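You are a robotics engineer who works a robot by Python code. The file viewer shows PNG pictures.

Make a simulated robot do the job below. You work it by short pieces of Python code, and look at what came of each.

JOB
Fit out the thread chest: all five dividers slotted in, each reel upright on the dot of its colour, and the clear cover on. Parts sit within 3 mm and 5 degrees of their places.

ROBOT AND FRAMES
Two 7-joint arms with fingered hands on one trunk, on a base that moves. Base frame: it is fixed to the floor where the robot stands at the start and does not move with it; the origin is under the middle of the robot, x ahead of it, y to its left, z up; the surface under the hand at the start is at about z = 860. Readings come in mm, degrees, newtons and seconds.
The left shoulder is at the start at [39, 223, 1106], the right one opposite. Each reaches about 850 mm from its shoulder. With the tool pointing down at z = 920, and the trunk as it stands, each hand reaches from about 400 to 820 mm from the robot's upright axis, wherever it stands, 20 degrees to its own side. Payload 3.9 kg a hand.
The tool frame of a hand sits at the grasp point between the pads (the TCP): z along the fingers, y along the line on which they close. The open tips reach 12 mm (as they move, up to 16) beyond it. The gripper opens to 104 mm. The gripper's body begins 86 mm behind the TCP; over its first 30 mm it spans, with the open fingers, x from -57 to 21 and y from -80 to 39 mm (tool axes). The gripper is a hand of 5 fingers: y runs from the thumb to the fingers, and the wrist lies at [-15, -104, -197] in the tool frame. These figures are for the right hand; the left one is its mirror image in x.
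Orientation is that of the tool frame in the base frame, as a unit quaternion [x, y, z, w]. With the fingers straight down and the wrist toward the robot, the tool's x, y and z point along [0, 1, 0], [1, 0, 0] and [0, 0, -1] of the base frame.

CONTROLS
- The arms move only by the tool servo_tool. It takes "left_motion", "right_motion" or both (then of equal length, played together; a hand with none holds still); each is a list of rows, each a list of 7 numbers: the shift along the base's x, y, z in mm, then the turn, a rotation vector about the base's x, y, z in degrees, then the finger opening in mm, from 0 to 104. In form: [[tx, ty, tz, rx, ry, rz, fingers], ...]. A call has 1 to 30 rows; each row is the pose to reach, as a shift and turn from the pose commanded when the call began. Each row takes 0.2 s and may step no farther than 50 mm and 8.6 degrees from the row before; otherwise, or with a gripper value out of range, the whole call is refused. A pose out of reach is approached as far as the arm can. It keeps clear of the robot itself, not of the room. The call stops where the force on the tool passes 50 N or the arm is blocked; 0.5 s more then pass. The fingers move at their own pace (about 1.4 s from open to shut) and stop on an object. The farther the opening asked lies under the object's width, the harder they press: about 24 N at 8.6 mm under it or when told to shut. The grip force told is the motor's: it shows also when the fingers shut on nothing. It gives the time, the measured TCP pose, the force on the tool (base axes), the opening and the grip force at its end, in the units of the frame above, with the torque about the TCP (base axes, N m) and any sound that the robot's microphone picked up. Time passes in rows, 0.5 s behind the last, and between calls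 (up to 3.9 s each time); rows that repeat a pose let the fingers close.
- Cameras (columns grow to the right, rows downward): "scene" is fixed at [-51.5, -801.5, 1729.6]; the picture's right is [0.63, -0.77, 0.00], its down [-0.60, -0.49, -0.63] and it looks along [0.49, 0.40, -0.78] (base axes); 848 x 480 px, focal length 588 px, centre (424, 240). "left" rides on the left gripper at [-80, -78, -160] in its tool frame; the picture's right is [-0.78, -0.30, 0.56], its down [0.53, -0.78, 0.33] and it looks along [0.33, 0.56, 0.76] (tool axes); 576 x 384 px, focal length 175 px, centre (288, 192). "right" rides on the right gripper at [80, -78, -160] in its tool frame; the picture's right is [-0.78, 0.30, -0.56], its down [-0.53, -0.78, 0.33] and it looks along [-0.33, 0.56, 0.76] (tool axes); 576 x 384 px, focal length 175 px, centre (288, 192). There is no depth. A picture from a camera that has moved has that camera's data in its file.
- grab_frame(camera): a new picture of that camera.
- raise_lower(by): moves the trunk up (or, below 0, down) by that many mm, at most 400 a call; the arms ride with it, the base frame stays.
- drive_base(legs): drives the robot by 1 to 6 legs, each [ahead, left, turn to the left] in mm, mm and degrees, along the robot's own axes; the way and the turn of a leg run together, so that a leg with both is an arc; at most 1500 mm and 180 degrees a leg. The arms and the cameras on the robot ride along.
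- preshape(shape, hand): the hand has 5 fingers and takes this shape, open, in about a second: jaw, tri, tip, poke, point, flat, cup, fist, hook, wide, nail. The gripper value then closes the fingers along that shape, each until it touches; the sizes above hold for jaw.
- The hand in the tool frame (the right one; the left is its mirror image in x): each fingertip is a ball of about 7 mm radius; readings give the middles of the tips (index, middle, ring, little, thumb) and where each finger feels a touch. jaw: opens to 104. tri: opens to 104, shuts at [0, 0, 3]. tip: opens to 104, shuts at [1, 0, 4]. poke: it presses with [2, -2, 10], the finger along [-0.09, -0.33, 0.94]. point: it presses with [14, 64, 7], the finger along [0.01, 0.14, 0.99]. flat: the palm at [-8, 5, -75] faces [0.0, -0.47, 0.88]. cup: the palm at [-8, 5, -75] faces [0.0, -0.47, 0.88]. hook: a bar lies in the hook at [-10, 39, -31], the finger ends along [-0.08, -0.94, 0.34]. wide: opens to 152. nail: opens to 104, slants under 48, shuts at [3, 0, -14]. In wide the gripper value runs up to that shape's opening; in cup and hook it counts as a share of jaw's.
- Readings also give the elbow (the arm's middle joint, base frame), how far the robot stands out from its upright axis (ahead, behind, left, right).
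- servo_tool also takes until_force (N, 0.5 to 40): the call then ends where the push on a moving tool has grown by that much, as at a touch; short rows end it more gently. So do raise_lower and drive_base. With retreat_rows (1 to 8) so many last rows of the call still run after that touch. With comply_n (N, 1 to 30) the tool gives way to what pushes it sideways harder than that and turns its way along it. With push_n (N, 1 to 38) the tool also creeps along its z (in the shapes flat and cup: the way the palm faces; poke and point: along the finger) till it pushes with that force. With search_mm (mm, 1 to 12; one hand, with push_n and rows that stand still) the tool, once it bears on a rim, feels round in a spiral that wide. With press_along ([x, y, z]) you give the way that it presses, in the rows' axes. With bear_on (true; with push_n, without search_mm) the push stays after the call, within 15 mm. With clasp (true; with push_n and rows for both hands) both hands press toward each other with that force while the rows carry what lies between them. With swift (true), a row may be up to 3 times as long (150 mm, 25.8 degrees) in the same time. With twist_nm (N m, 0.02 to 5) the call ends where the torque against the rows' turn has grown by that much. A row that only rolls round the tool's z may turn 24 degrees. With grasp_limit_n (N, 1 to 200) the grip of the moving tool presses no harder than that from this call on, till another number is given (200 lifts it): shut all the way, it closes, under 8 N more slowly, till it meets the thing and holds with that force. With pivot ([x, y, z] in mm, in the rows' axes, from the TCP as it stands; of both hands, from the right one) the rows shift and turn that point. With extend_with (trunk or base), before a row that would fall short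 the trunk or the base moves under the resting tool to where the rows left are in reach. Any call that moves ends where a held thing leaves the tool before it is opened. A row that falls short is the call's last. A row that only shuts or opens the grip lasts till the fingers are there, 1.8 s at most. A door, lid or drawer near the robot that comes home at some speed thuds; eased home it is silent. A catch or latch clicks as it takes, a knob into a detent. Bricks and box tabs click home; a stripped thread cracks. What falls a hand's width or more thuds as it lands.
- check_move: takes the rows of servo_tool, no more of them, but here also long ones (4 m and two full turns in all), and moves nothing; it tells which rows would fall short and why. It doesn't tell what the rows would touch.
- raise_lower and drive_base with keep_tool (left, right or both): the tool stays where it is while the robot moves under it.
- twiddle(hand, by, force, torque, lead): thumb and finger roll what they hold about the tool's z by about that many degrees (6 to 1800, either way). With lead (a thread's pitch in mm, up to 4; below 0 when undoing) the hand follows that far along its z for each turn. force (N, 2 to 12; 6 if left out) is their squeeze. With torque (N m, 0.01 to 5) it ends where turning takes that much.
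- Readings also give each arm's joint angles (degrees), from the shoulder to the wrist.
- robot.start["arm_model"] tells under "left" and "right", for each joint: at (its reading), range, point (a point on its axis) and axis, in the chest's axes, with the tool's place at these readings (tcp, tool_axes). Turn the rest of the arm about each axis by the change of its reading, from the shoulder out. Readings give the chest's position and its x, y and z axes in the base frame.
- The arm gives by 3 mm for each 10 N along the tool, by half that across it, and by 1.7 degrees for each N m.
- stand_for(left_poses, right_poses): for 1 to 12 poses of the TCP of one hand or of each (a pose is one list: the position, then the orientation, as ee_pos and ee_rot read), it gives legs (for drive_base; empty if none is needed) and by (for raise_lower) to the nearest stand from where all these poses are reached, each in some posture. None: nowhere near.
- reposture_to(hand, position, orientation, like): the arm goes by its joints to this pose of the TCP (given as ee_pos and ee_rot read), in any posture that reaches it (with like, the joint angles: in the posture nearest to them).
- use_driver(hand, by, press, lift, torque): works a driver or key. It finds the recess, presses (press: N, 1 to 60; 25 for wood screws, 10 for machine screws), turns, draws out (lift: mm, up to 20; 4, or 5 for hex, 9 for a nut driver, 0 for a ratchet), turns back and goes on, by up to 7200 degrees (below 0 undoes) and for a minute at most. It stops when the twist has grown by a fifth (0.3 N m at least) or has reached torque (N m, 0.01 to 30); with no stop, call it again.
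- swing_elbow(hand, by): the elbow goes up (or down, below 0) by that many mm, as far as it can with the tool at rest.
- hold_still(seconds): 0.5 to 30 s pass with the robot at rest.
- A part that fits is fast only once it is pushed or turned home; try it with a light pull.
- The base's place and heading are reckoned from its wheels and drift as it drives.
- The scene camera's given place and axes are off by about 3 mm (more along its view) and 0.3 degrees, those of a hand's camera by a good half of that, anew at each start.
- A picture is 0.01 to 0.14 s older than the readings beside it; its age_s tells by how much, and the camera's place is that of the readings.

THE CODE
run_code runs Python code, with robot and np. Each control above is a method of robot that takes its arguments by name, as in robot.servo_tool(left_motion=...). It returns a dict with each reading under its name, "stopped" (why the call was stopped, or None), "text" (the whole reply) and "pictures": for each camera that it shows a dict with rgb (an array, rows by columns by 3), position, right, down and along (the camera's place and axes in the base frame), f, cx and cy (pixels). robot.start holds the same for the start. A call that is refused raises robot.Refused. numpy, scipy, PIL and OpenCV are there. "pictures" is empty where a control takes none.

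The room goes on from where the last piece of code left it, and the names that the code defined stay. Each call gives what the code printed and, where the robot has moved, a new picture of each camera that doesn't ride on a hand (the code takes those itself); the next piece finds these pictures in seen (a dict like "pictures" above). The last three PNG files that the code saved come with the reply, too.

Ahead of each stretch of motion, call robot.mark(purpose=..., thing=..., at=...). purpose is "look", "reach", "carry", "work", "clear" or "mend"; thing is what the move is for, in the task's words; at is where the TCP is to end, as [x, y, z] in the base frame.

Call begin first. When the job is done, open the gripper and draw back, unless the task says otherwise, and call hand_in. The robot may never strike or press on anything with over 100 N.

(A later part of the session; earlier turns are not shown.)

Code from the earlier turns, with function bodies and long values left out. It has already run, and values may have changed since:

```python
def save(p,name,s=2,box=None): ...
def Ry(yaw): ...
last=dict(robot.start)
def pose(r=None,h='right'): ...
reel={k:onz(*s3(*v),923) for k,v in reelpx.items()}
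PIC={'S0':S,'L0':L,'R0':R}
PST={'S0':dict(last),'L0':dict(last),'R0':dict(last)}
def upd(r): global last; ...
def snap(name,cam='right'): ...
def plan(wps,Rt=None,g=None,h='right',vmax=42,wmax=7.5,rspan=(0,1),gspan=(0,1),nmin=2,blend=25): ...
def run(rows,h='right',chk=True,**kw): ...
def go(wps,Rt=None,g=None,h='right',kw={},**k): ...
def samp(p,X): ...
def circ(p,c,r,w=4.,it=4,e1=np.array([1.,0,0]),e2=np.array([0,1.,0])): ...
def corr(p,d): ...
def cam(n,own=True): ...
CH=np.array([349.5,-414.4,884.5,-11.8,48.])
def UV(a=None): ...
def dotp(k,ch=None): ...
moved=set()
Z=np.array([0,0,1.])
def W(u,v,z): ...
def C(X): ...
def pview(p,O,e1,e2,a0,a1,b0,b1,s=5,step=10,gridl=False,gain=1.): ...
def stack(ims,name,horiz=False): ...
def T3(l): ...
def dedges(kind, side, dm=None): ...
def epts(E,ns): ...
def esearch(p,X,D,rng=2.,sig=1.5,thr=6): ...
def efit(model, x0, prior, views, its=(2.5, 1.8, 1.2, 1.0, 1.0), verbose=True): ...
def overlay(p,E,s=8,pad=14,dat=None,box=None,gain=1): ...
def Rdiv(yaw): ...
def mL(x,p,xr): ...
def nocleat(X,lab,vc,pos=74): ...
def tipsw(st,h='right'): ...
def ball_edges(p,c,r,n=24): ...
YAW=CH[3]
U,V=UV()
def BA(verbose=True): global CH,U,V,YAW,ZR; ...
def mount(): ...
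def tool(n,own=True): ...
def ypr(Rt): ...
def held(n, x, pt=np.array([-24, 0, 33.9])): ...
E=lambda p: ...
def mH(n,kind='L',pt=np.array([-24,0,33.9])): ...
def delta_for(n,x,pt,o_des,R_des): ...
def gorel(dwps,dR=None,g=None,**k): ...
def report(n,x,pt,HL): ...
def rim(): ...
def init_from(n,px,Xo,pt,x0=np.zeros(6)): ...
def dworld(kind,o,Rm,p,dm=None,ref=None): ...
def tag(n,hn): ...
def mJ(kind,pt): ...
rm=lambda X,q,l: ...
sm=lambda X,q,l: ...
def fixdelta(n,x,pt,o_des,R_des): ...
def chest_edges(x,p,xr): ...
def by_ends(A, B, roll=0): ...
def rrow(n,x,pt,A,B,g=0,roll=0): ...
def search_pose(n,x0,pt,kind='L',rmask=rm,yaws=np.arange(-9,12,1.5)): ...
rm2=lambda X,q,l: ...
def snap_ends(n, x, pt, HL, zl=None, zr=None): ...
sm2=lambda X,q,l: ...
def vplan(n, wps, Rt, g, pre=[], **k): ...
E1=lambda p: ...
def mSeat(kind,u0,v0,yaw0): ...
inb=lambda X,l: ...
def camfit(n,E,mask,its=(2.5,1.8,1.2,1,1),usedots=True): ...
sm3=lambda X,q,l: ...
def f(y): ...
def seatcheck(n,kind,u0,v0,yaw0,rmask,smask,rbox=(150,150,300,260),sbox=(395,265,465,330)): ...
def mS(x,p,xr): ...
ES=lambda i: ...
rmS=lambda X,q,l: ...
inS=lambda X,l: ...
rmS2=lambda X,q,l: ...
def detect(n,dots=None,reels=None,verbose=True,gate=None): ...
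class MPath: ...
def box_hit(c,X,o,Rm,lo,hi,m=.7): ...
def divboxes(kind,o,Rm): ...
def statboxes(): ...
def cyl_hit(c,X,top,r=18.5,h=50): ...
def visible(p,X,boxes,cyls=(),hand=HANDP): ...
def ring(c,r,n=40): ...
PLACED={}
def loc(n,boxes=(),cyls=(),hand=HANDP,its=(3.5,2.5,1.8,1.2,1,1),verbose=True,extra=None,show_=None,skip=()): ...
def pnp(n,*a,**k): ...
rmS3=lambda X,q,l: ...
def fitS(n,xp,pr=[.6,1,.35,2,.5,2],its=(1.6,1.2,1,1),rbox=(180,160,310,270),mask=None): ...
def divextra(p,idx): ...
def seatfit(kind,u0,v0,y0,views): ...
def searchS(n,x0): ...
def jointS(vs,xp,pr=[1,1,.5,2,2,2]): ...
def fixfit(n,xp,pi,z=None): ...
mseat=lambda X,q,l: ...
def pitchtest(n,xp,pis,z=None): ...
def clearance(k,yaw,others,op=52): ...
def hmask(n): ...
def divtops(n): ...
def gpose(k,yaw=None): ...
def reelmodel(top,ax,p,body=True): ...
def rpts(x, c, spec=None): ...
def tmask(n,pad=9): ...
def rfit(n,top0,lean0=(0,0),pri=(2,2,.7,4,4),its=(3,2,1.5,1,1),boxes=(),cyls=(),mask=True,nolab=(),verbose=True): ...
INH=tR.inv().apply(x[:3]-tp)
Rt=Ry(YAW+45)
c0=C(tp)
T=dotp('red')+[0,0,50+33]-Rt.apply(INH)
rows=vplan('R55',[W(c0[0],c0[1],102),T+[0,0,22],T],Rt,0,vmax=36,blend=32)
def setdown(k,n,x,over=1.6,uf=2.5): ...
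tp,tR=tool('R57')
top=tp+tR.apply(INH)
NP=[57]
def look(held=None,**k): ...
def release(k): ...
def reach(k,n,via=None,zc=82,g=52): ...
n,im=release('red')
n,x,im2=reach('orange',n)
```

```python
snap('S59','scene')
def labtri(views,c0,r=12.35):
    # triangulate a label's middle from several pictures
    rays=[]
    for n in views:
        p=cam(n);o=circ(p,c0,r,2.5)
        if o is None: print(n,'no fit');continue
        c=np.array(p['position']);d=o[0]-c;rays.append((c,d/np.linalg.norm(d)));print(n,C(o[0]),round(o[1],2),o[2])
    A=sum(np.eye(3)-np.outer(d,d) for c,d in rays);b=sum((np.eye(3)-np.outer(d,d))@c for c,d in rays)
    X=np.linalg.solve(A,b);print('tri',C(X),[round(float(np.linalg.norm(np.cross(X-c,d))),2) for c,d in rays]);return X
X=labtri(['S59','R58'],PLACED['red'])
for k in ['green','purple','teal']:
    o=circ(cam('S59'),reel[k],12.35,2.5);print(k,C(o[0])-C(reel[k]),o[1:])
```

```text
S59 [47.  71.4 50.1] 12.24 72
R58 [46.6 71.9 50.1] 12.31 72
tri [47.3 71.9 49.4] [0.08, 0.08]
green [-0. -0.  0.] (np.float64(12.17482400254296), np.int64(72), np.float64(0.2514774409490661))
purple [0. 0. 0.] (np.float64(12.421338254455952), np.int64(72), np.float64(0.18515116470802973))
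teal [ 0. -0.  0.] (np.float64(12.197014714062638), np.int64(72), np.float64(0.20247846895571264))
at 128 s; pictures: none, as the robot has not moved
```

```python
PLACED['red']=X;ZT=49.4
PIN=np.array([0.,-.6,0.])
def grip(k,n,x):
    global INH
    tp,tR=tool(n);it=tR.inv().apply(x[:3]-tp);e=it-(PIN+[0,0,-4.3])
    e=np.where(np.abs(e)>[.6,.9,1.2],e,0);d=tR.apply(e);print('correction',e)
    rows=([[*d,0,0,0,46]] if np.any(e) else [])+[[*d,0,0,0,0]]*3
    r=run(rows,grasp_limit_n=7)
    n=look(skip=(k,));x,im=rfit(n,reel[k],pri=(2,2,.1,4,4));tp,tR=tool(n);INH=tR.inv().apply(x[:3]-tp)
    ok=28<last['right_gripper_width']<35 and last['right_grip_force']>5.5 and np.hypot(*x[3:])<3
    return n,x,im,ok
def carry(k,n,via=None,zc=108,hov=33,yaw=45):
    global INH
    moved.add(k);tp,tR=tool(n);c0=C(tp);Rt=Ry(YAW+yaw)
    T=dotp(k)+[0,0,50+hov]-Rt.apply(INH);c1=C(T)
    robot.mark(purpose='carry',thing=k+' reel',at=(T-[0,0,hov+.6]).round(1).tolist())
    wps=[W(c0[0],c0[1],zc)]+[W(*v) for v in (via or [])]+[W(c1[0],c1[1],zc+2),T]
    rows=vplan(n,wps,Rt,0,vmax=36,blend=28,rspan=(.12,.85));print(len(rows),'rows')
    run(rows);n=look(held=INH);tp,tR=tool(n)
    x,im=rfit(n,tp+tR.apply(INH),pri=(2,2,.1,4,4));return n,x,im
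def setdown(k,n,x,over=1.3,uf=2.5):
    ax=Z+np.radians(x[3])*U+np.radians(x[4])*V;mid=x[:3]-38*ax
    d=dotp(k)-mid;h=x[2]-(CH[2]+ZT);print('shift',C(dotp(k))-C(mid),h)
    zs=list(np.linspace(0,h-3.5,max(2,int(np.ceil((h-3.5)/5))+1))[1:])+[h-1.6,h-.3,h+.6,h+over]
    rows=[[d[0]*min(1,(i+1)/3),d[1]*min(1,(i+1)/3),-z,0,0,0,0] for i,z in enumerate(zs)]
    run(rows,until_force=uf);n=look(held=INH)
    x,im=rfit(n,dotp(k)+[0,0,ZT],pri=(2,2,.1,4,4),boxes=statboxes(),cyls=list(PLACED.values()));return n,x,im
def release(k):
    robot.mark(purpose='clear',thing=k+' reel',at=pose()[0].round(1).tolist())
    run([[0,0,0,0,0,0,46]])
    PLACED[k]=dotp(k)+[0,0,ZT]
    n=look(skip=(k,))
    x,im=rfit(n,PLACED[k],pri=(2,2,.1,.3,.3),boxes=statboxes(),cyls=[c for j,c in PLACED.items() if j!=k]);PLACED[k]=x[:3]
    print(k,'off dot',(C(x[:3])-C(dotp(k)))[:2]);return n,im
n,x,im,ok=grip('orange',n,x);ims=[im]
if ok:
    n,x,im=carry('orange',n);ims.append(im)
stack(ims,'a.png',True)
```

```text
correction [0. 0. 0.]
t=129.7 stop=None p=[ 326.4 -706.4  918.6] yaw=22.75 tilt=(-0.25,0.03) F=[0.5, -0.3, 0.9] T=[0.0, -0.03, 0.02] w=28.0 gf=6.5 q=[44.2, 101.2, -52.0, 58.3, 139.4, -69.1, -71.8]
   | right_mean force: [-0.04, -0.06, 0.11]
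   | right_touch: [[0.5, 17.5, 4.1], -, -, -, [-0.3, -17.4, 2.8]]
   | right joints allow a turn about the tool's z of: [90.0, -30.0]
R60 d [ 0.94 -0.09 -0.38 -0.22  0.05 -0.19] n 322 med 0.101 tool [  35.47 -290.59   33.82] [34.65, -0.26, -0.15]
R60 top [  35.81 -290.26   37.86] lean [ 1.06 -0.23] sd [0.1  0.08 0.1  0.19 0.2 ] in tool [ 0.09  0.44 -4.04] n {np.str_('lab'): (36, -0.1), np.str_('side'): (11, 0.11), np.str_('top'): (19, 0.21), np.str_('bot'): (20, -0.0), np.str_('und'): (10, 0.09)} med 0.19
at 130 s; pictures: scene, a.png
```

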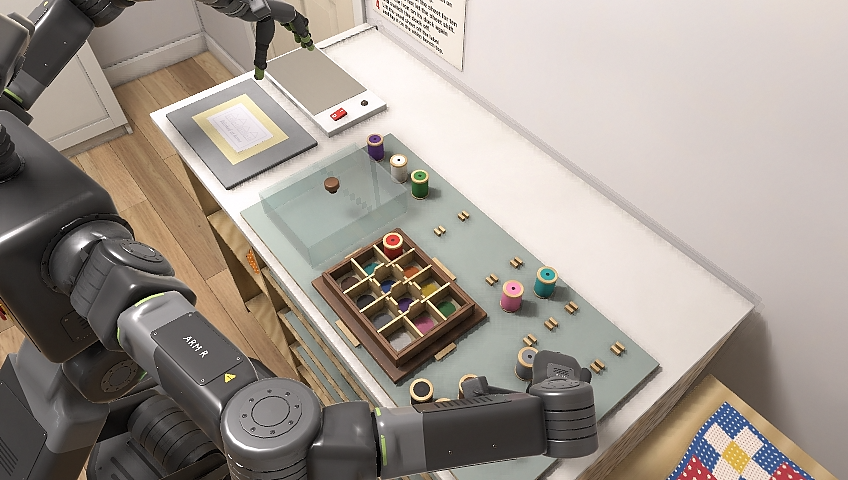

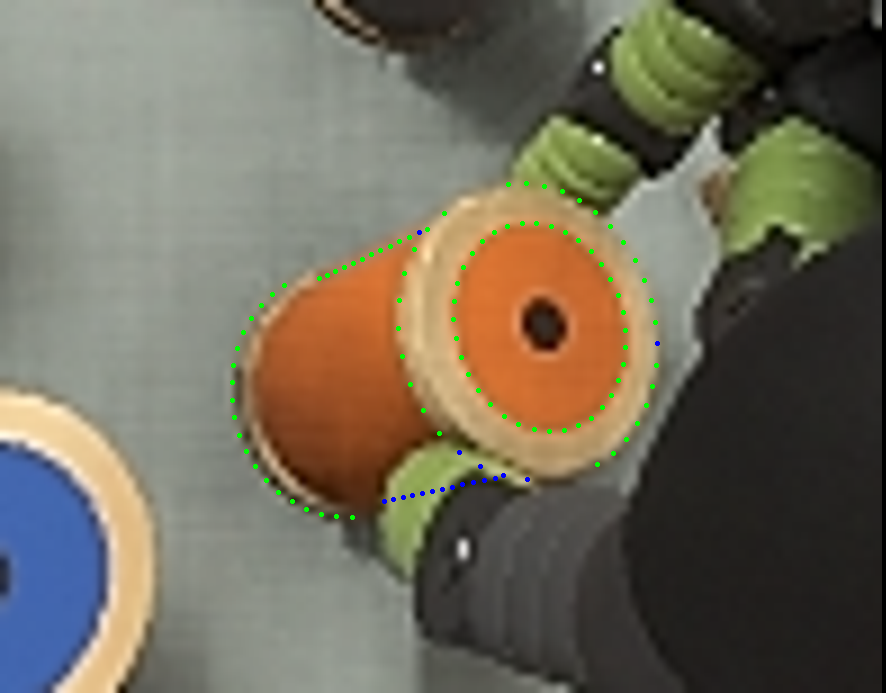

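```python
def grip(k,n,x):
    global INH
    tp,tR=tool(n);it=tR.inv().apply(x[:3]-tp);e=it-(PIN+[0,0,-4.3])
    e=np.where(np.abs(e)>[.7,1.,1.3],e,0);d=tR.apply(e);print('correction',e)
    rows=([[*d,0,0,0,46]] if np.any(e) else [])+[[*d,0,0,0,0]]*3
    r=run(rows,grasp_limit_n=7)
    n=look(skip=(k,));x,im=rfit(n,reel[k],pri=(2,2,.1,4,4));tp,tR=tool(n);INH=tR.inv().apply(x[:3]-tp)
    ok=25<last['right_gripper_width']<36 and last['right_grip_force']>5.5 and np.hypot(*x[3:])<3
    return n,x,im,ok
PIN=np.array([0.,-.2,0.])
n,x,im=carry('orange',n);im.save('a.png')
```

```text
15 rows
t=133.2 stop=None p=[ 402.9 -403.2  964.2] yaw=33.28 tilt=(-0.04,0.41) F=[-0.2, -0.8, -0.7] T=[0.02, 0.0, -0.01] w=27.2 gf=7.1 q=[28.0, 104.6, -21.6, 113.2, 115.4, -50.4, -20.8]
   | right_touch: [[0.0, 16.7, 3.4], -, -, -, [0.4, -16.8, 3.7]]
   | right joints allow a turn about the tool's z of: [190.0, -160.0]
R61 d [ 0.97 -0.34 -0.46 -0.03  0.02  0.03] n 641 med 0.101 tool [46.49 22.76 78.73] [45.11, 0.05, 0.36]
R61 top [46.74 22.97 82.77] lean [ 0.71 -0.24] sd [0.09 0.07 0.1  0.22 0.25] in tool [-0.01  0.35 -4.04] n {np.str_('lab'): (36, -0.05), np.str_('side'): (12, 0.23), np.str_('top'): (17, 0.4), np.str_('bot'): (20, 0.13), np.str_('und'): (9, 0.1)} med 0.17
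at 133 s; pictures: scene, a.png
```

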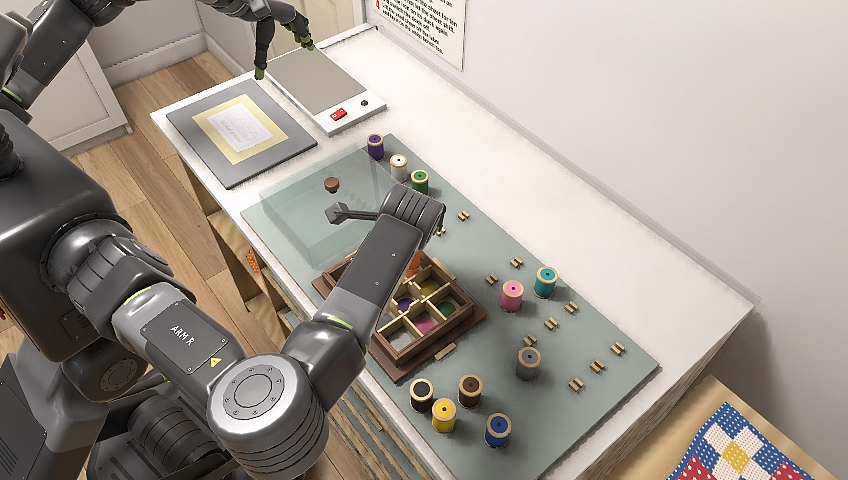

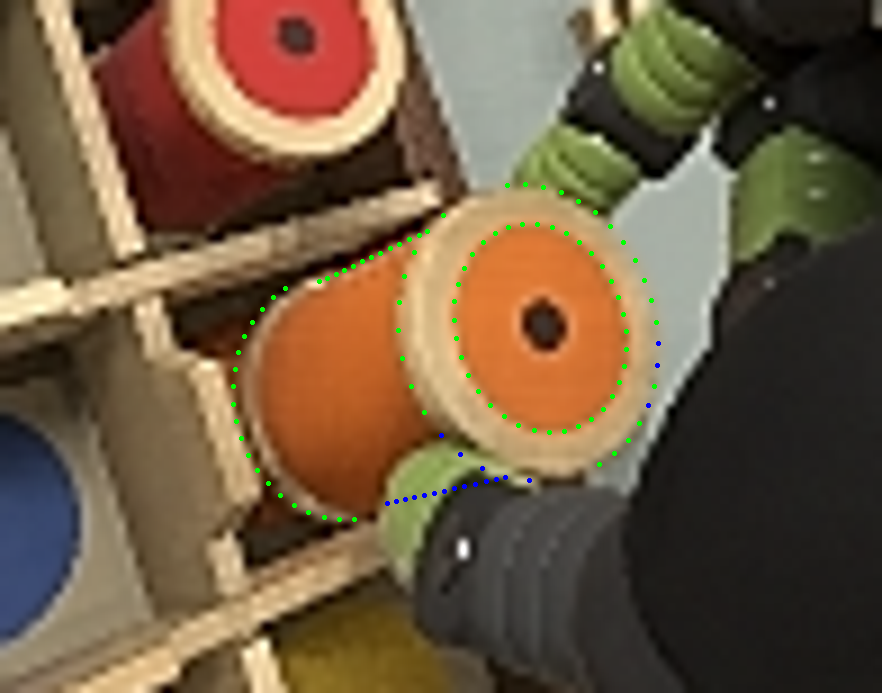

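```python
def finish(k,n,x,nxt=None,via=None,**kw):
    n,x,im=setdown(k,n,x);ims=[im];e=(C(x[:3])-C(dotp(k)))[:2];tz=C(tool(n)[0])[2]
    if np.hypot(*e)<2 and abs(tz-INH[2]-ZT)<2.2:
        n,im=release(k);ims=[im]
        if nxt:
            n,x,im=reach(nxt,n,via,**kw);ims.append(im)
    else: print('CHECK',e,tz)
    stack(ims,'a.png',True);return n,x
n,x=finish('orange',n,x,'yellow')
```

```text
shift [  1.7   0.9 -44.8] 33.370984376112006
t=136.0 stop=stopped in row 10 (right hand): the force on the tool changed by as much as was asked; the commanded pose now lies on the row's line, as far along as the tool got p=[ 404.8 -402.7  929.8] yaw=33.28 tilt=(-0.04,0.41) F=[0.4, 0.1, 0.9] T=[-0.01, 0.01, -0.02] w=28.9 gf=6.9 q=[26.2, 102.3, -24.7, 113.4, 111.9, -46.5, -21.0]
   | right_touch: [[0.6, 18.0, 4.1], -, -, -, [-0.1, -17.4, 2.9]]
   | right joints allow a turn about the tool's z of: [190.0, -170.0]
   | stopped in row 10 (right hand): the force on the tool changed by as much as was asked; the commanded pose now lies on the row's line, as far along as the tool got
R62 d [ 0.59 -0.01 -0.1   0.08  0.09 -0.05] n 583 med 0.102 tool [50.31 23.48 44.97] [45.08, 0.07, 0.35]
R62 top [50.11 23.51 49.39] lean [ 0.58 -0.78] sd [0.1  0.07 0.1  0.51 0.22] in tool [ 0.18 -0.1  -4.43] n {np.str_('lab'): (36, -0.1), np.str_('side'): (12, 0.1), np.str_('top'): (18, 0.2), np.str_('bot'): (3, 0.3), np.str_('und'): (8, 0.11)} med 0.1
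CHECK [ 2.1 -0.5] 44.966957276175435
at 136 s; pictures: scene, a.png
```

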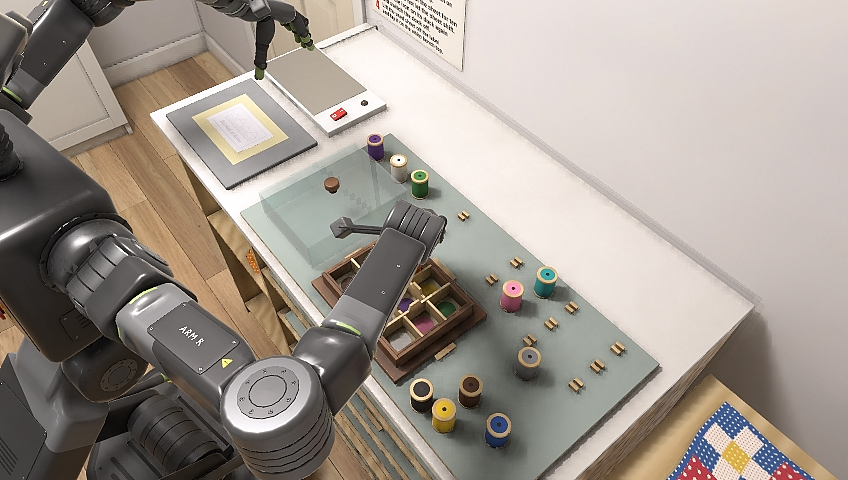

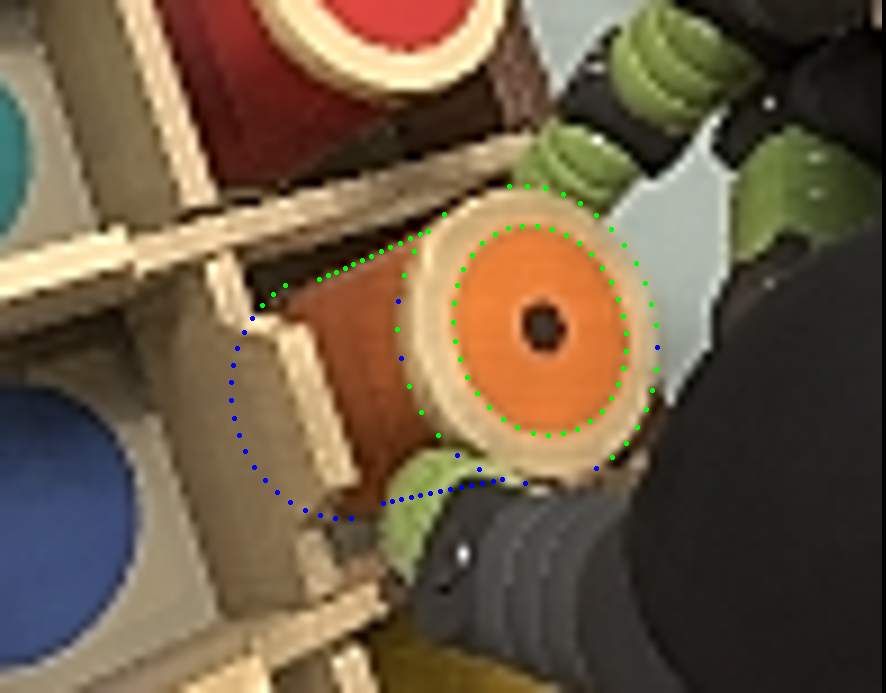

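```python
for i in range(53,63):
    m='R%d'%i
    with np.printoptions(precision=2):print(m,'read',C(np.array(PST[m]['right_ee_pos'])),'picpose',C(tool(m,False)[0]),'vision',C(tool(m)[0]),PST[m]['chest position'],PST[m]['robot x, y, heading'])
r=robot.grab_frame(camera='right');print(r['text'],r.keys())
```

```text
R53 read [  59.18 -168.12   78.72] picpose [  58.28 -168.49   78.1 ] vision [  58.69 -168.38   78.25] [-0.1, -3.4, 1105.8] [3.6, 0.7, -0.1]
R54 read [  60.15 -169.34   32.82] picpose [  60.34 -170.63   33.18] vision [  61.01 -170.06   32.86] [-0.0, -3.4, 1105.8] [3.6, 0.7, -0.1]
R55 read [  58.68 -169.14   33.32] picpose [  58.68 -169.21   32.95] vision [  59.62 -169.32   33.46] [-0.0, -3.4, 1105.8] [3.6, 0.7, -0.1]
R56 read [47.14 73.83 79.32] picpose [49.62 72.25 79.2 ] vision [47.44 72.65 79.44] [-0.0, -3.1, 1106.0] [3.6, 0.7, -0.1]
R57 read [47.63 71.99 46.62] picpose [47.45 72.1  45.59] vision [47.69 72.57 44.85] [1.0, -0.7, 1108.1] [3.6, 0.7, -0.1]
R58 read [47.44 71.95 46.12] picpose [47.26 71.97 45.02] vision [47.47 72.63 44.31] [1.1, -0.8, 1108.1] [3.6, 0.7, -0.1]
R59 read [  35.15 -290.34   33.22] picpose [  35.23 -289.61   32.51] vision [  35.49 -290.74   33.31] [1.9, -2.4, 1105.1] [3.6, 0.7, -0.1]
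R60 read [  35.01 -290.16   33.72] picpose [  35.19 -289.4    32.97] vision [  35.47 -290.59   33.82] [1.8, -2.2, 1105.1] [3.6, 0.7, -0.1]
R61 read [47.11 22.31 79.32] picpose [45.97 22.97 77.71] vision [46.49 22.76 78.73] [-0.0, -2.2, 1107.1] [3.6, 0.7, -0.1]
R62 read [48.86 23.19 44.92] picpose [49.6  23.55 44.33] vision [50.31 23.48 44.97] [-0.1, -2.1, 1107.1] [3.6, 0.7, -0.1]
taken dict_keys(['stopped', 'text', 'taken', 'pictures'])
at 136 s; pictures: none, as the robot has not moved
```

```python
def nudge(k,x,gain=.85):
    e=(dotp(k)-x[:3])*gain;e[2]=0
    rows=[[0,0,1.3,0,0,0,0],[e[0],e[1],1.3,0,0,0,0],[e[0],e[1],.3,0,0,0,0],[e[0],e[1],-.3,0,0,0,0]]
    run(rows);n=look(held=INH)
    x,im=rfit(n,dotp(k)+[0,0,ZT],pri=(2,2,.1,4,4),boxes=statboxes(),cyls=list(PLACED.values()));return n,x,im
robot.mark(purpose='carry',thing='orange reel',at=(dotp('orange')+[0,0,45]).round(1).tolist())
n,x,im=nudge('orange',x);im.save('a.png')
```

```text
t=137.0 stop=None p=[ 404.9 -400.8  931.1] yaw=33.28 tilt=(-0.04,0.41) F=[0.2, 0.5, 1.5] T=[-0.04, 0.01, -0.02] w=28.9 gf=7.0 q=[26.5, 102.8, -25.2, 113.9, 112.1, -45.9, -20.8]
   | right_touch: [[0.2, 16.7, 4.3], -, -, -, [-0.3, -17.2, 3.0]]
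   | right joints allow a turn about the tool's z of: [190.0, -170.0]
R63 d [ 0.12  0.58  0.4  -0.06  0.07 -0.  ] n 579 med 0.101 tool [48.29 24.62 45.07] [45.09, 0.09, 0.35]
R63 top [48.2  24.57 49.4 ] lean [ 0.5  -0.94] sd [0.1  0.07 0.1  0.52 0.22] in tool [ 0.04 -0.08 -4.33] n {np.str_('lab'): (36, -0.1), np.str_('side'): (12, 0.01), np.str_('top'): (18, 0.2), np.str_('bot'): (2, -0.06), np.str_('und'): (10, 0.2)} med 0.1
at 137 s; pictures: scene, a.png
```

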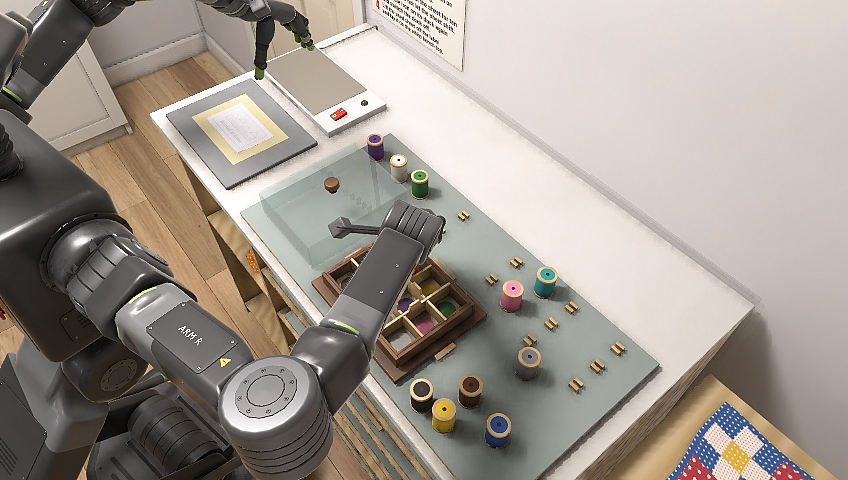

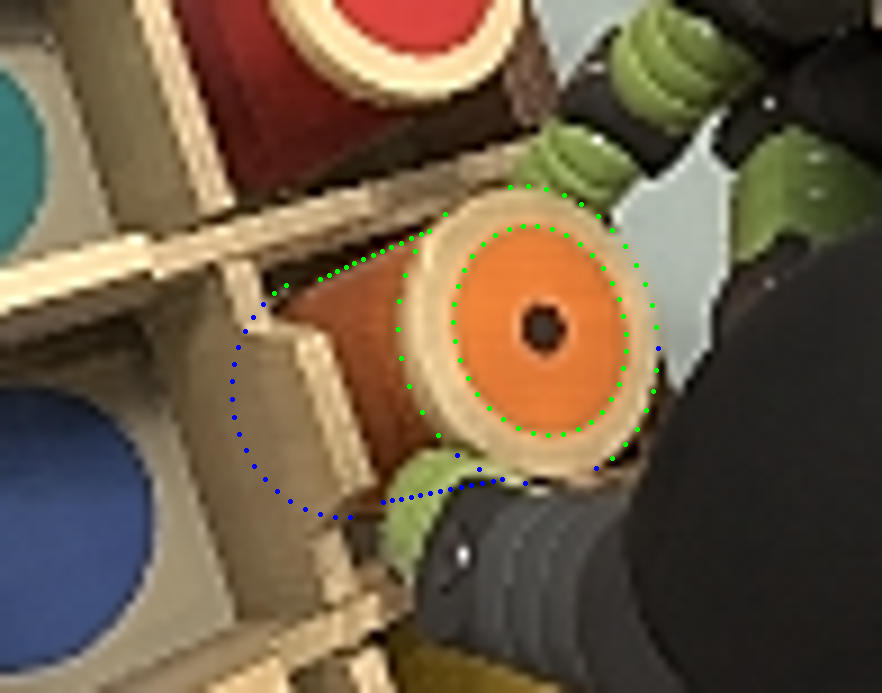

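```python
def setdown(k,n,x,over=1.1,uf=2.5):
    ax=Z+np.radians(x[3])*U+np.radians(x[4])*V;lean=-30*ax+30*Z
    d=dotp(k)-(x[:3]+lean);h=x[2]-(CH[2]+ZT)-5
    fr=np.array([.12,.42,.72,.92,1.]);fx=np.array([.6,1,1,1,1])
    run([[d[0]*a,d[1]*a,-h*b,0,0,0,0] for a,b in zip(fx,fr)])
    n=look(held=INH);tp,tR=tool(n)
    x2,im=rfit(n,tp+tR.apply(INH),x[3:],pri=(2,2,.1,.1,.1),boxes=statboxes(),cyls=list(PLACED.values()))
    if abs(last['right_wrist_force'][2])>2.2 or np.hypot(*(x2[:2]-dotp(k)[:2]))>4: print('CHECK before touch');return n,x2,im
    d=(dotp(k)-(x2[:3]+lean))*.9;h=x2[2]-(CH[2]+ZT);print('shift',d[:2],h)
    zs=[(h-1.5)/2,h-1.5,h-.2,h+over*.6,h+over]
    rows=[[d[0]*min(1,(i+1)/2),d[1]*min(1,(i+1)/2),-z,0,0,0,0] for i,z in enumerate(zs)]
    run(rows,until_force=uf);n=look(held=INH)
    x,im=rfit(n,dotp(k)+[0,0,ZT],pri=(2,2,.1,4,4),boxes=statboxes(),cyls=list(PLACED.values()));return n,x,im
n,im=release('orange')
n,x,im2=reach('yellow',n);stack([im,im2],'a.png',True)
```

```text
t=138.7 stop=None p=[ 404.1 -401.   929.4] yaw=33.28 tilt=(-0.04,0.41) F=[0.7, 0.4, -0.2] T=[0.0, -0.02, 0.0] w=45.3 gf=0.1 q=[26.4, 102.7, -25.2, 113.9, 112.0, -45.9, -20.8]
   | right_mean force: [-0.22, 0.21, 0.3]
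   | right joints allow a turn about the tool's z of: [190.0, -170.0]
R64 d [ 0.17  0.68  0.51 -0.05  0.08  0.01] n 581 med 0.101 tool [48.39 24.46 44.4 ] [45.08, 0.06, 0.36]
R64 top [48.29 24.32 49.47] lean [ 1.29 -0.02] sd [0.12 0.07 0.15 0.5  0.23] in tool [-0.01 -0.14 -5.06] n {np.str_('lab'): (36, -0.09), np.str_('side'): (23, 0.3), np.str_('top'): (15, 0.12), np.str_('bot'): (1, 0.19), np.str_('und'): (13, 0.08)} med 0.18
orange off dot [0.3 0.3]
12 rows
t=141.5 stop=None p=[ 230.2 -609.1  917.8] yaw=35.23 tilt=(-0.10,0.05) F=[0.4, -0.4, -0.1] T=[0.01, 0.01, 0.01] w=50.8 gf=0.0 q=[63.7, 121.5, -77.0, 91.0, 144.1, -63.7, -79.7]
   | right joints allow a turn about the tool's z of: [80.0, -80.0]
R65 d [ 1.28 -0.18  0.98 -0.1  -0.05 -0.04] n 451 med 0.103 tool [ -78.42 -215.42   32.75] [47.14, -0.1, 0.09]
R65 top [ -78.16 -215.23   37.87] lean [-0.08 -0.2 ] sd [0.09 0.07 0.1  0.16 0.2 ] in tool [-0.05  0.31 -5.12] n {np.str_('lab'): (36, -0.0), np.str_('side'): (24, -0.11), np.str_('top'): (14, 0.3), np.str_('bot'): (18, 0.12), np.str_('und'): (11, -0.09)} med 0.13
at 142 s; pictures: scene, a.png
```

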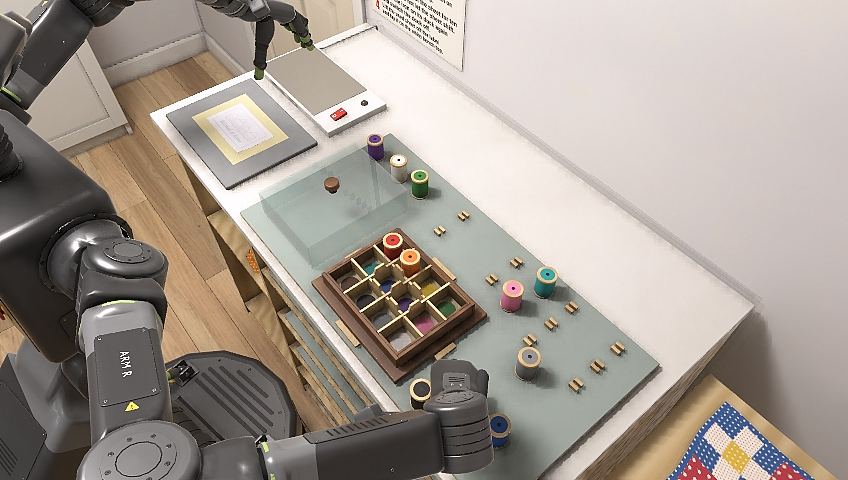

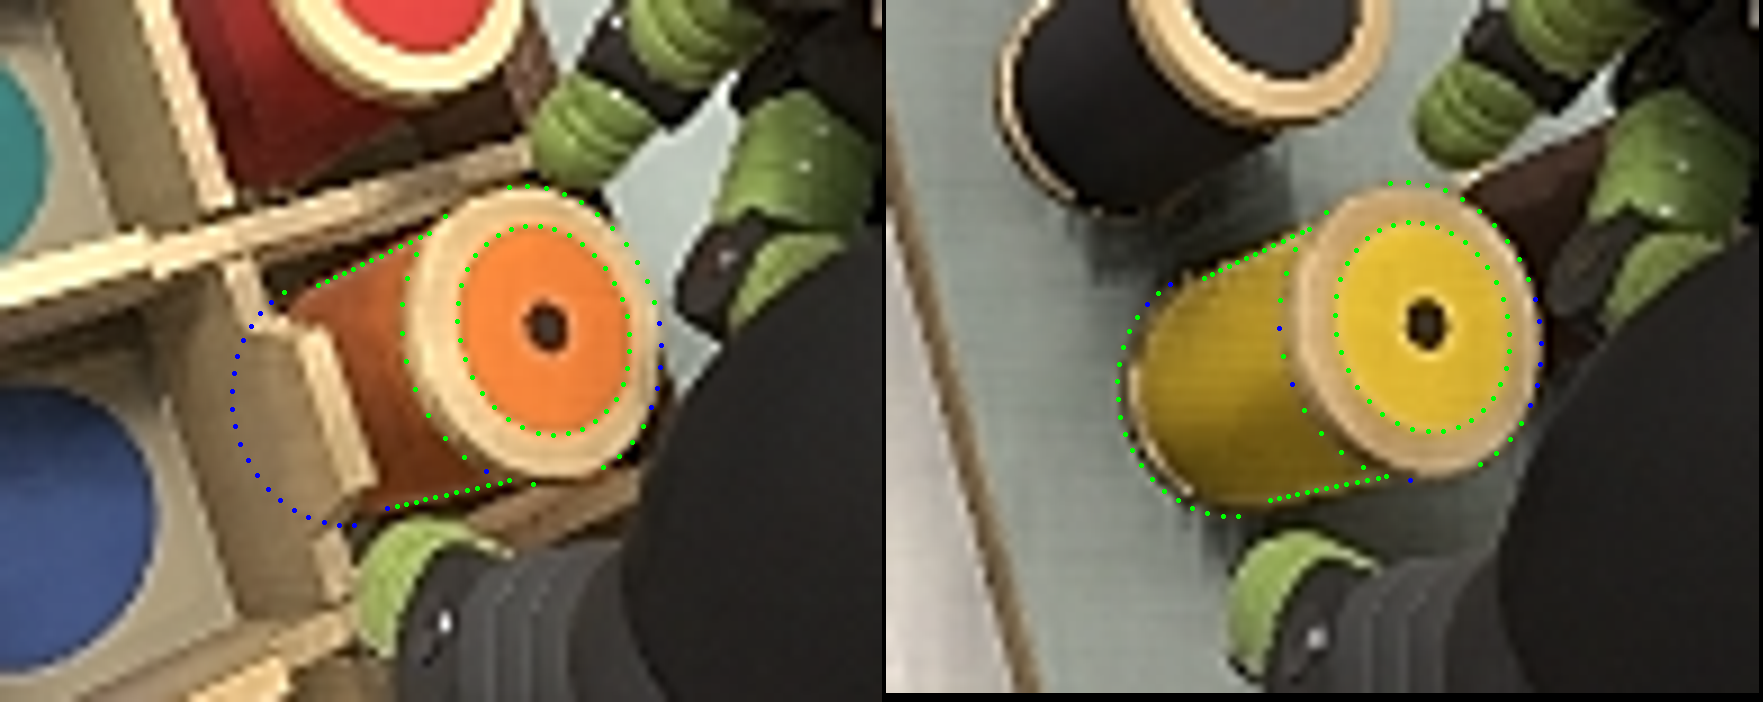

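```python
def take(k,n,x,via=None,zc=112,**kw):
    n,x,im,ok=grip(k,n,x);ims=[im]
    if ok:
        n,x,im=carry(k,n,via,zc=zc,hov=43,**kw);ims.append(im)
    else: print('CHECK grip')
    stack(ims,'a.png',True);return n,x
n,x=take('yellow',n,x)
```

```text
correction [0. 0. 0.]
t=143.3 stop=None p=[ 230.3 -609.2  918.1] yaw=35.08 tilt=(-0.05,0.15) F=[0.5, -0.1, 0.5] T=[0.0, -0.01, -0.01] w=28.4 gf=7.4 q=[63.6, 121.5, -76.9, 91.1, 144.1, -63.7, -79.6]
   | right_mean force: [0.1, 0.1, 0.0]
   | right_touch: [[0.3, 18.2, 4.1], -, -, -, [-0.9, -16.9, 2.7]]
   | right joints allow a turn about the tool's z of: [80.0, -80.0]
R66 d [ 1.16 -0.15  0.75 -0.11 -0.02 -0.06] n 456 med 0.105 tool [ -78.38 -215.58   33.12] [47.08, -0.07, 0.03]
R66 top [ -78.06 -215.59   37.85] lean [ 0.13 -0.55] sd [0.1  0.07 0.1  0.21 0.19] in tool [-0.23  0.21 -4.73] n {np.str_('lab'): (36, -0.02), np.str_('side'): (12, 0.06), np.str_('top'): (14, 0.28), np.str_('bot'): (18, -0.02), np.str_('und'): (9, 0.51)} med 0.16
12 rows
t=146.2 stop=None p=[ 394.7 -446.6  972.5] yaw=33.18 tilt=(0.00,0.00) F=[0.4, 0.5, 0.1] T=[0.01, 0.04, -0.02] w=27.1 gf=6.9 q=[31.2, 108.8, -28.1, 107.0, 125.3, -51.3, -33.3]
   | right_touch: [[0.0, 17.8, 4.0], -, -, -, [-2.3, -17.3, 2.5]]
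   | right joints allow a turn about the tool's z of: [40.0, -70.0]
R67 d [-0.06 -0.12  0.83 -0.01  0.05  0.03] n 679 med 0.101 tool [ 48.29 -23.56  87.63] [45.05, -0.03, 0.16]
R67 top [ 48.89 -23.97  92.36] lean [-1.68 -0.6 ] sd [0.1  0.07 0.1  0.21 0.21] in tool [-0.71  0.14 -4.73] n {np.str_('lab'): (36, 0.02), np.str_('side'): (12, 0.15), np.str_('top'): (14, 0.36), np.str_('bot'): (20, 0.05), np.str_('und'): (10, -0.1)} med 0.15
at 146 s; pictures: scene, a.png
```

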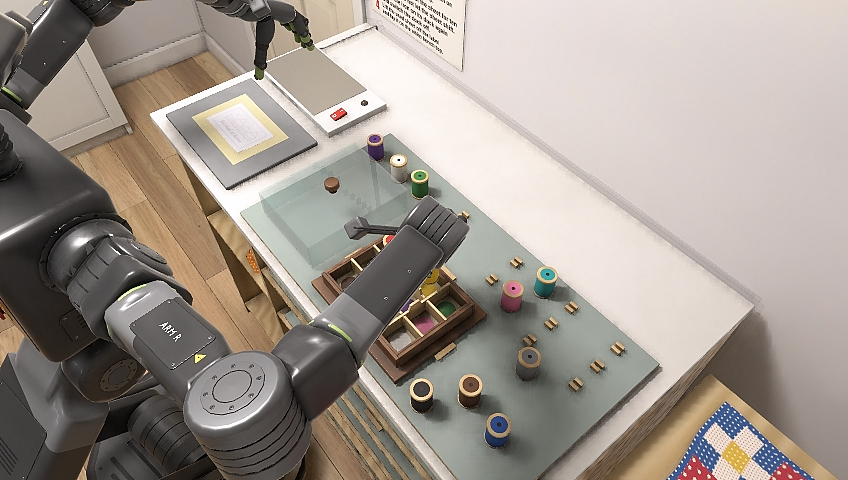

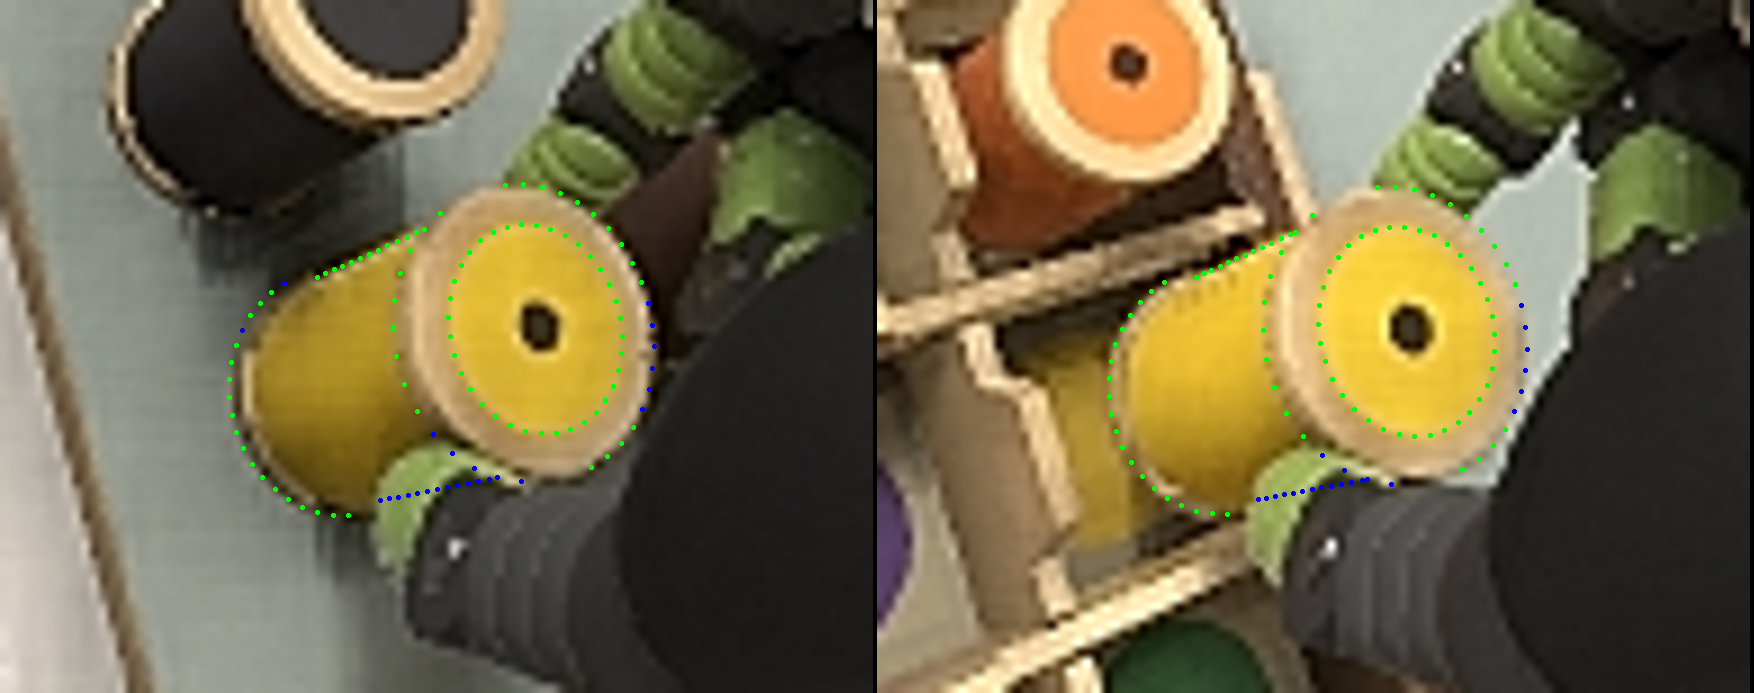

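```python
n,x=finish('yellow',n,x,'green',zc=86)
```

```text
t=147.6 stop=None p=[ 394.2 -448.1  935. ] yaw=33.18 tilt=(0.00,0.00) F=[0.2, 0.2, -0.7] T=[0.0, 0.03, -0.01] w=27.1 gf=7.0 q=[29.8, 108.2, -32.9, 108.2, 124.6, -45.4, -35.6]
   | right_touch: [[0.7, 17.7, 4.3], -, -, -, [-2.0, -16.2, 2.7]]
   | right joints allow a turn about the tool's z of: [30.0, -80.0]
R68 d [-0.12  0.24 -1.18 -0.   -0.06 -0.02] n 620 med 0.101 tool [ 47.41 -24.1   50.44] [45.03, -0.07, 0.16]
R68 top [ 48.03 -24.48  55.13] lean [-1.66 -0.58] sd [0.11 0.07 0.11 0.11 0.09] in tool [-0.69  0.17 -4.7 ] n {np.str_('lab'): (36, 0.1), np.str_('side'): (12, 0.05), np.str_('top'): (14, 0.3), np.str_('bot'): (4, 0.3), np.str_('und'): (9, -0.1)} med 0.1
shift [-0.8  0.3] 5.731422623204367
t=149.4 stop=stopped in row 5 (right hand): the force on the tool changed by as much as was asked; the commanded pose now lies on the row's line, as far along as the tool got p=[ 391.4 -448.4  930.8] yaw=33.18 tilt=(0.00,0.00) F=[-0.1, -0.3, 1.9] T=[0.04, 0.0, 0.02] w=27.1 gf=7.3 q=[30.1, 108.1, -34.1, 108.6, 124.5, -44.5, -36.0]
   | right_touch: [[0.7, 17.2, 4.1], -, -, -, [-1.5, -16.4, 3.1]]
   | right joints allow a turn about the tool's z of: [40.0, -160.0]
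   | stopped in row 5 (right hand): the force on the tool changed by as much as was asked; the commanded pose now lies on the row's line, as far along as the tool got
R69 d [ 0.27  0.19  0.45  0.04 -0.05  0.08] n 606 med 0.102 tool [ 45.85 -24.05  45.04] [45.05, -0.02, 0.15]
R69 top [ 46.99 -24.41  49.41] lean [ 0.17 -1.  ] sd [0.11 0.08 0.1  0.6  0.23] in tool [-1.05  0.56 -4.37] n {np.str_('lab'): (36, -0.11), np.str_('side'): (12, 0.02), np.str_('top'): (14, 0.29), np.str_('bot'): (1, -0.13), np.str_('und'): (9, 0.39)} med 0.15
t=151.2 stop=None p=[ 391.5 -448.5  930.3] yaw=33.18 tilt=(0.00,0.00) F=[-0.7, -0.2, -0.4] T=[0.0, 0.02, 0.01] w=45.1 gf=0.1 q=[30.0, 108.1, -34.1, 108.6, 124.4, -44.4, -36.0]
   | right_mean force: [-0.16, 0.0, 0.51]
   | right joints allow a turn about the tool's z of: [40.0, -160.0]
R70 d [ 0.78  0.58 -0.29  0.07  0.03  0.  ] n 601 med 0.104 tool [ 45.94 -24.12  44.4 ] [45.04, 0.01, 0.13]
R70 top [ 46.91 -24.48  49.41] lean [-0.01 -1.07] sd [0.1  0.08 0.1  0.27 0.21] in tool [-0.93  0.44 -5.  ] n {np.str_('lab'): (36, -0.09), np.str_('side'): (22, 0.06), np.str_('top'): (14, 0.2), np.str_('bot'): (1, 0.05), np.str_('und'): (14, 0.16)} med 0.19
yellow off dot [-1.1 -0.5]
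11 rows
t=154.0 stop=None p=[ 574.6 -284.6  920.4] yaw=42.97 tilt=(-0.24,-0.27) F=[0.4, -0.3, 0.3] T=[-0.01, 0.0, 0.01] w=50.9 gf=0.0 q=[-49.9, 131.9, 38.3, 86.2, 135.9, -35.4, -33.2]
   | right joints allow a turn about the tool's z of: [20.0, -60.0]
R71 d [-0.48 -0.01 -0.18  0.04 -0.05 -0.02] n 30 med 0.092 tool [189.35 174.18  35.3 ] [54.97, -0.13, -0.16]
R71 top [189.83 174.63  37.81] lean [ 0.39 -0.27] sd [0.11 0.07 0.13 0.17 0.16] in tool [-0.13  0.63 -2.51] n {np.str_('lab'): (36, -0.0), np.str_('side'): (23, -0.29), np.str_('top'): (20, 0.3), np.str_('bot'): (20, 0.1), np.str_('und'): (13, 0.11)} med 0.11
at 154 s; pictures: scene, a.png
```

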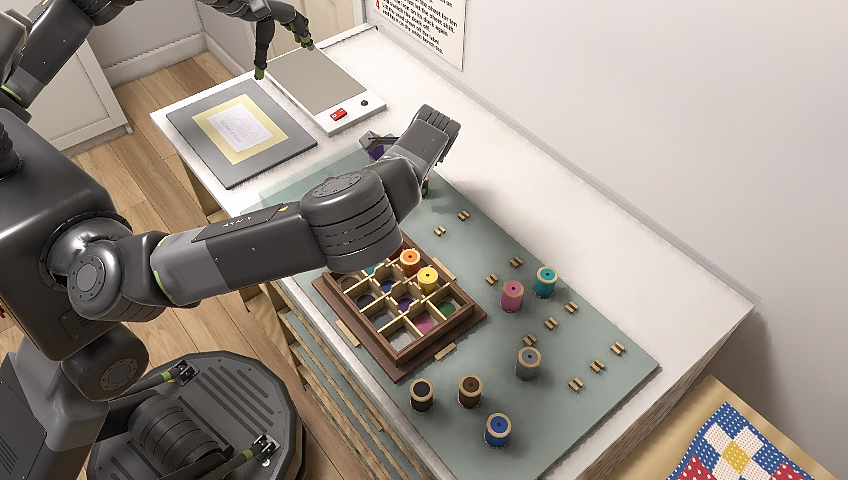

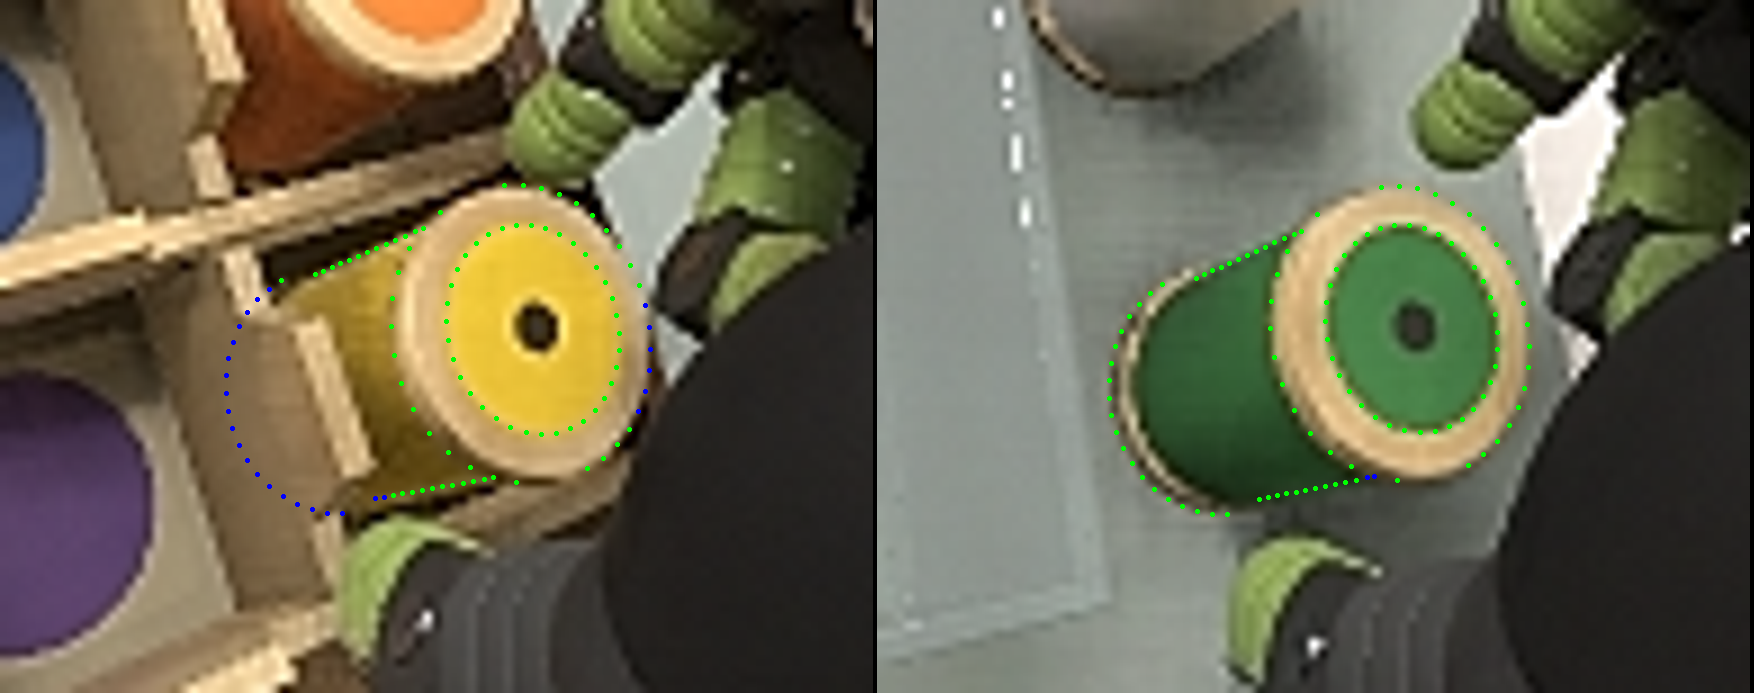

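```python
n,x=take('green',n,x)
```

```text
correction [0.  0.  1.8]
t=156.0 stop=None p=[ 572.7 -283.   917.8] yaw=42.97 tilt=(-0.24,-0.27) F=[0.4, 0.1, -0.3] T=[0.0, 0.02, 0.02] w=31.1 gf=7.2 q=[-50.1, 132.0, 38.2, 86.3, 135.8, -35.0, -33.2]
   | right_mean force: [-0.02, 0.04, -0.01]
   | right_touch: [[0.7, 16.2, 4.0], -, -, -, [-0.5, -17.9, 3.0]]
   | right joints allow a turn about the tool's z of: [20.0, -60.0]
R72 d [ 0.23 -0.22 -0.22  0.23  0.04  0.04] n 30 med 0.1 tool [189.47 174.67  32.5 ] [55.09, 0.17, -0.09]
R72 top [192.04 173.78  34.53] lean [-2.91 -0.81] sd [0.39 0.08 0.58 0.22 0.23] in tool [-2.62  0.74 -2.02] n {np.str_('lab'): (36, -0.05), np.str_('side'): (12, 0.57), np.str_('top'): (13, 0.29), np.str_('bot'): (19, 0.07), np.str_('und'): (10, -0.06)} med 0.19
CHECK grip
at 156 s; pictures: scene, a.png
```

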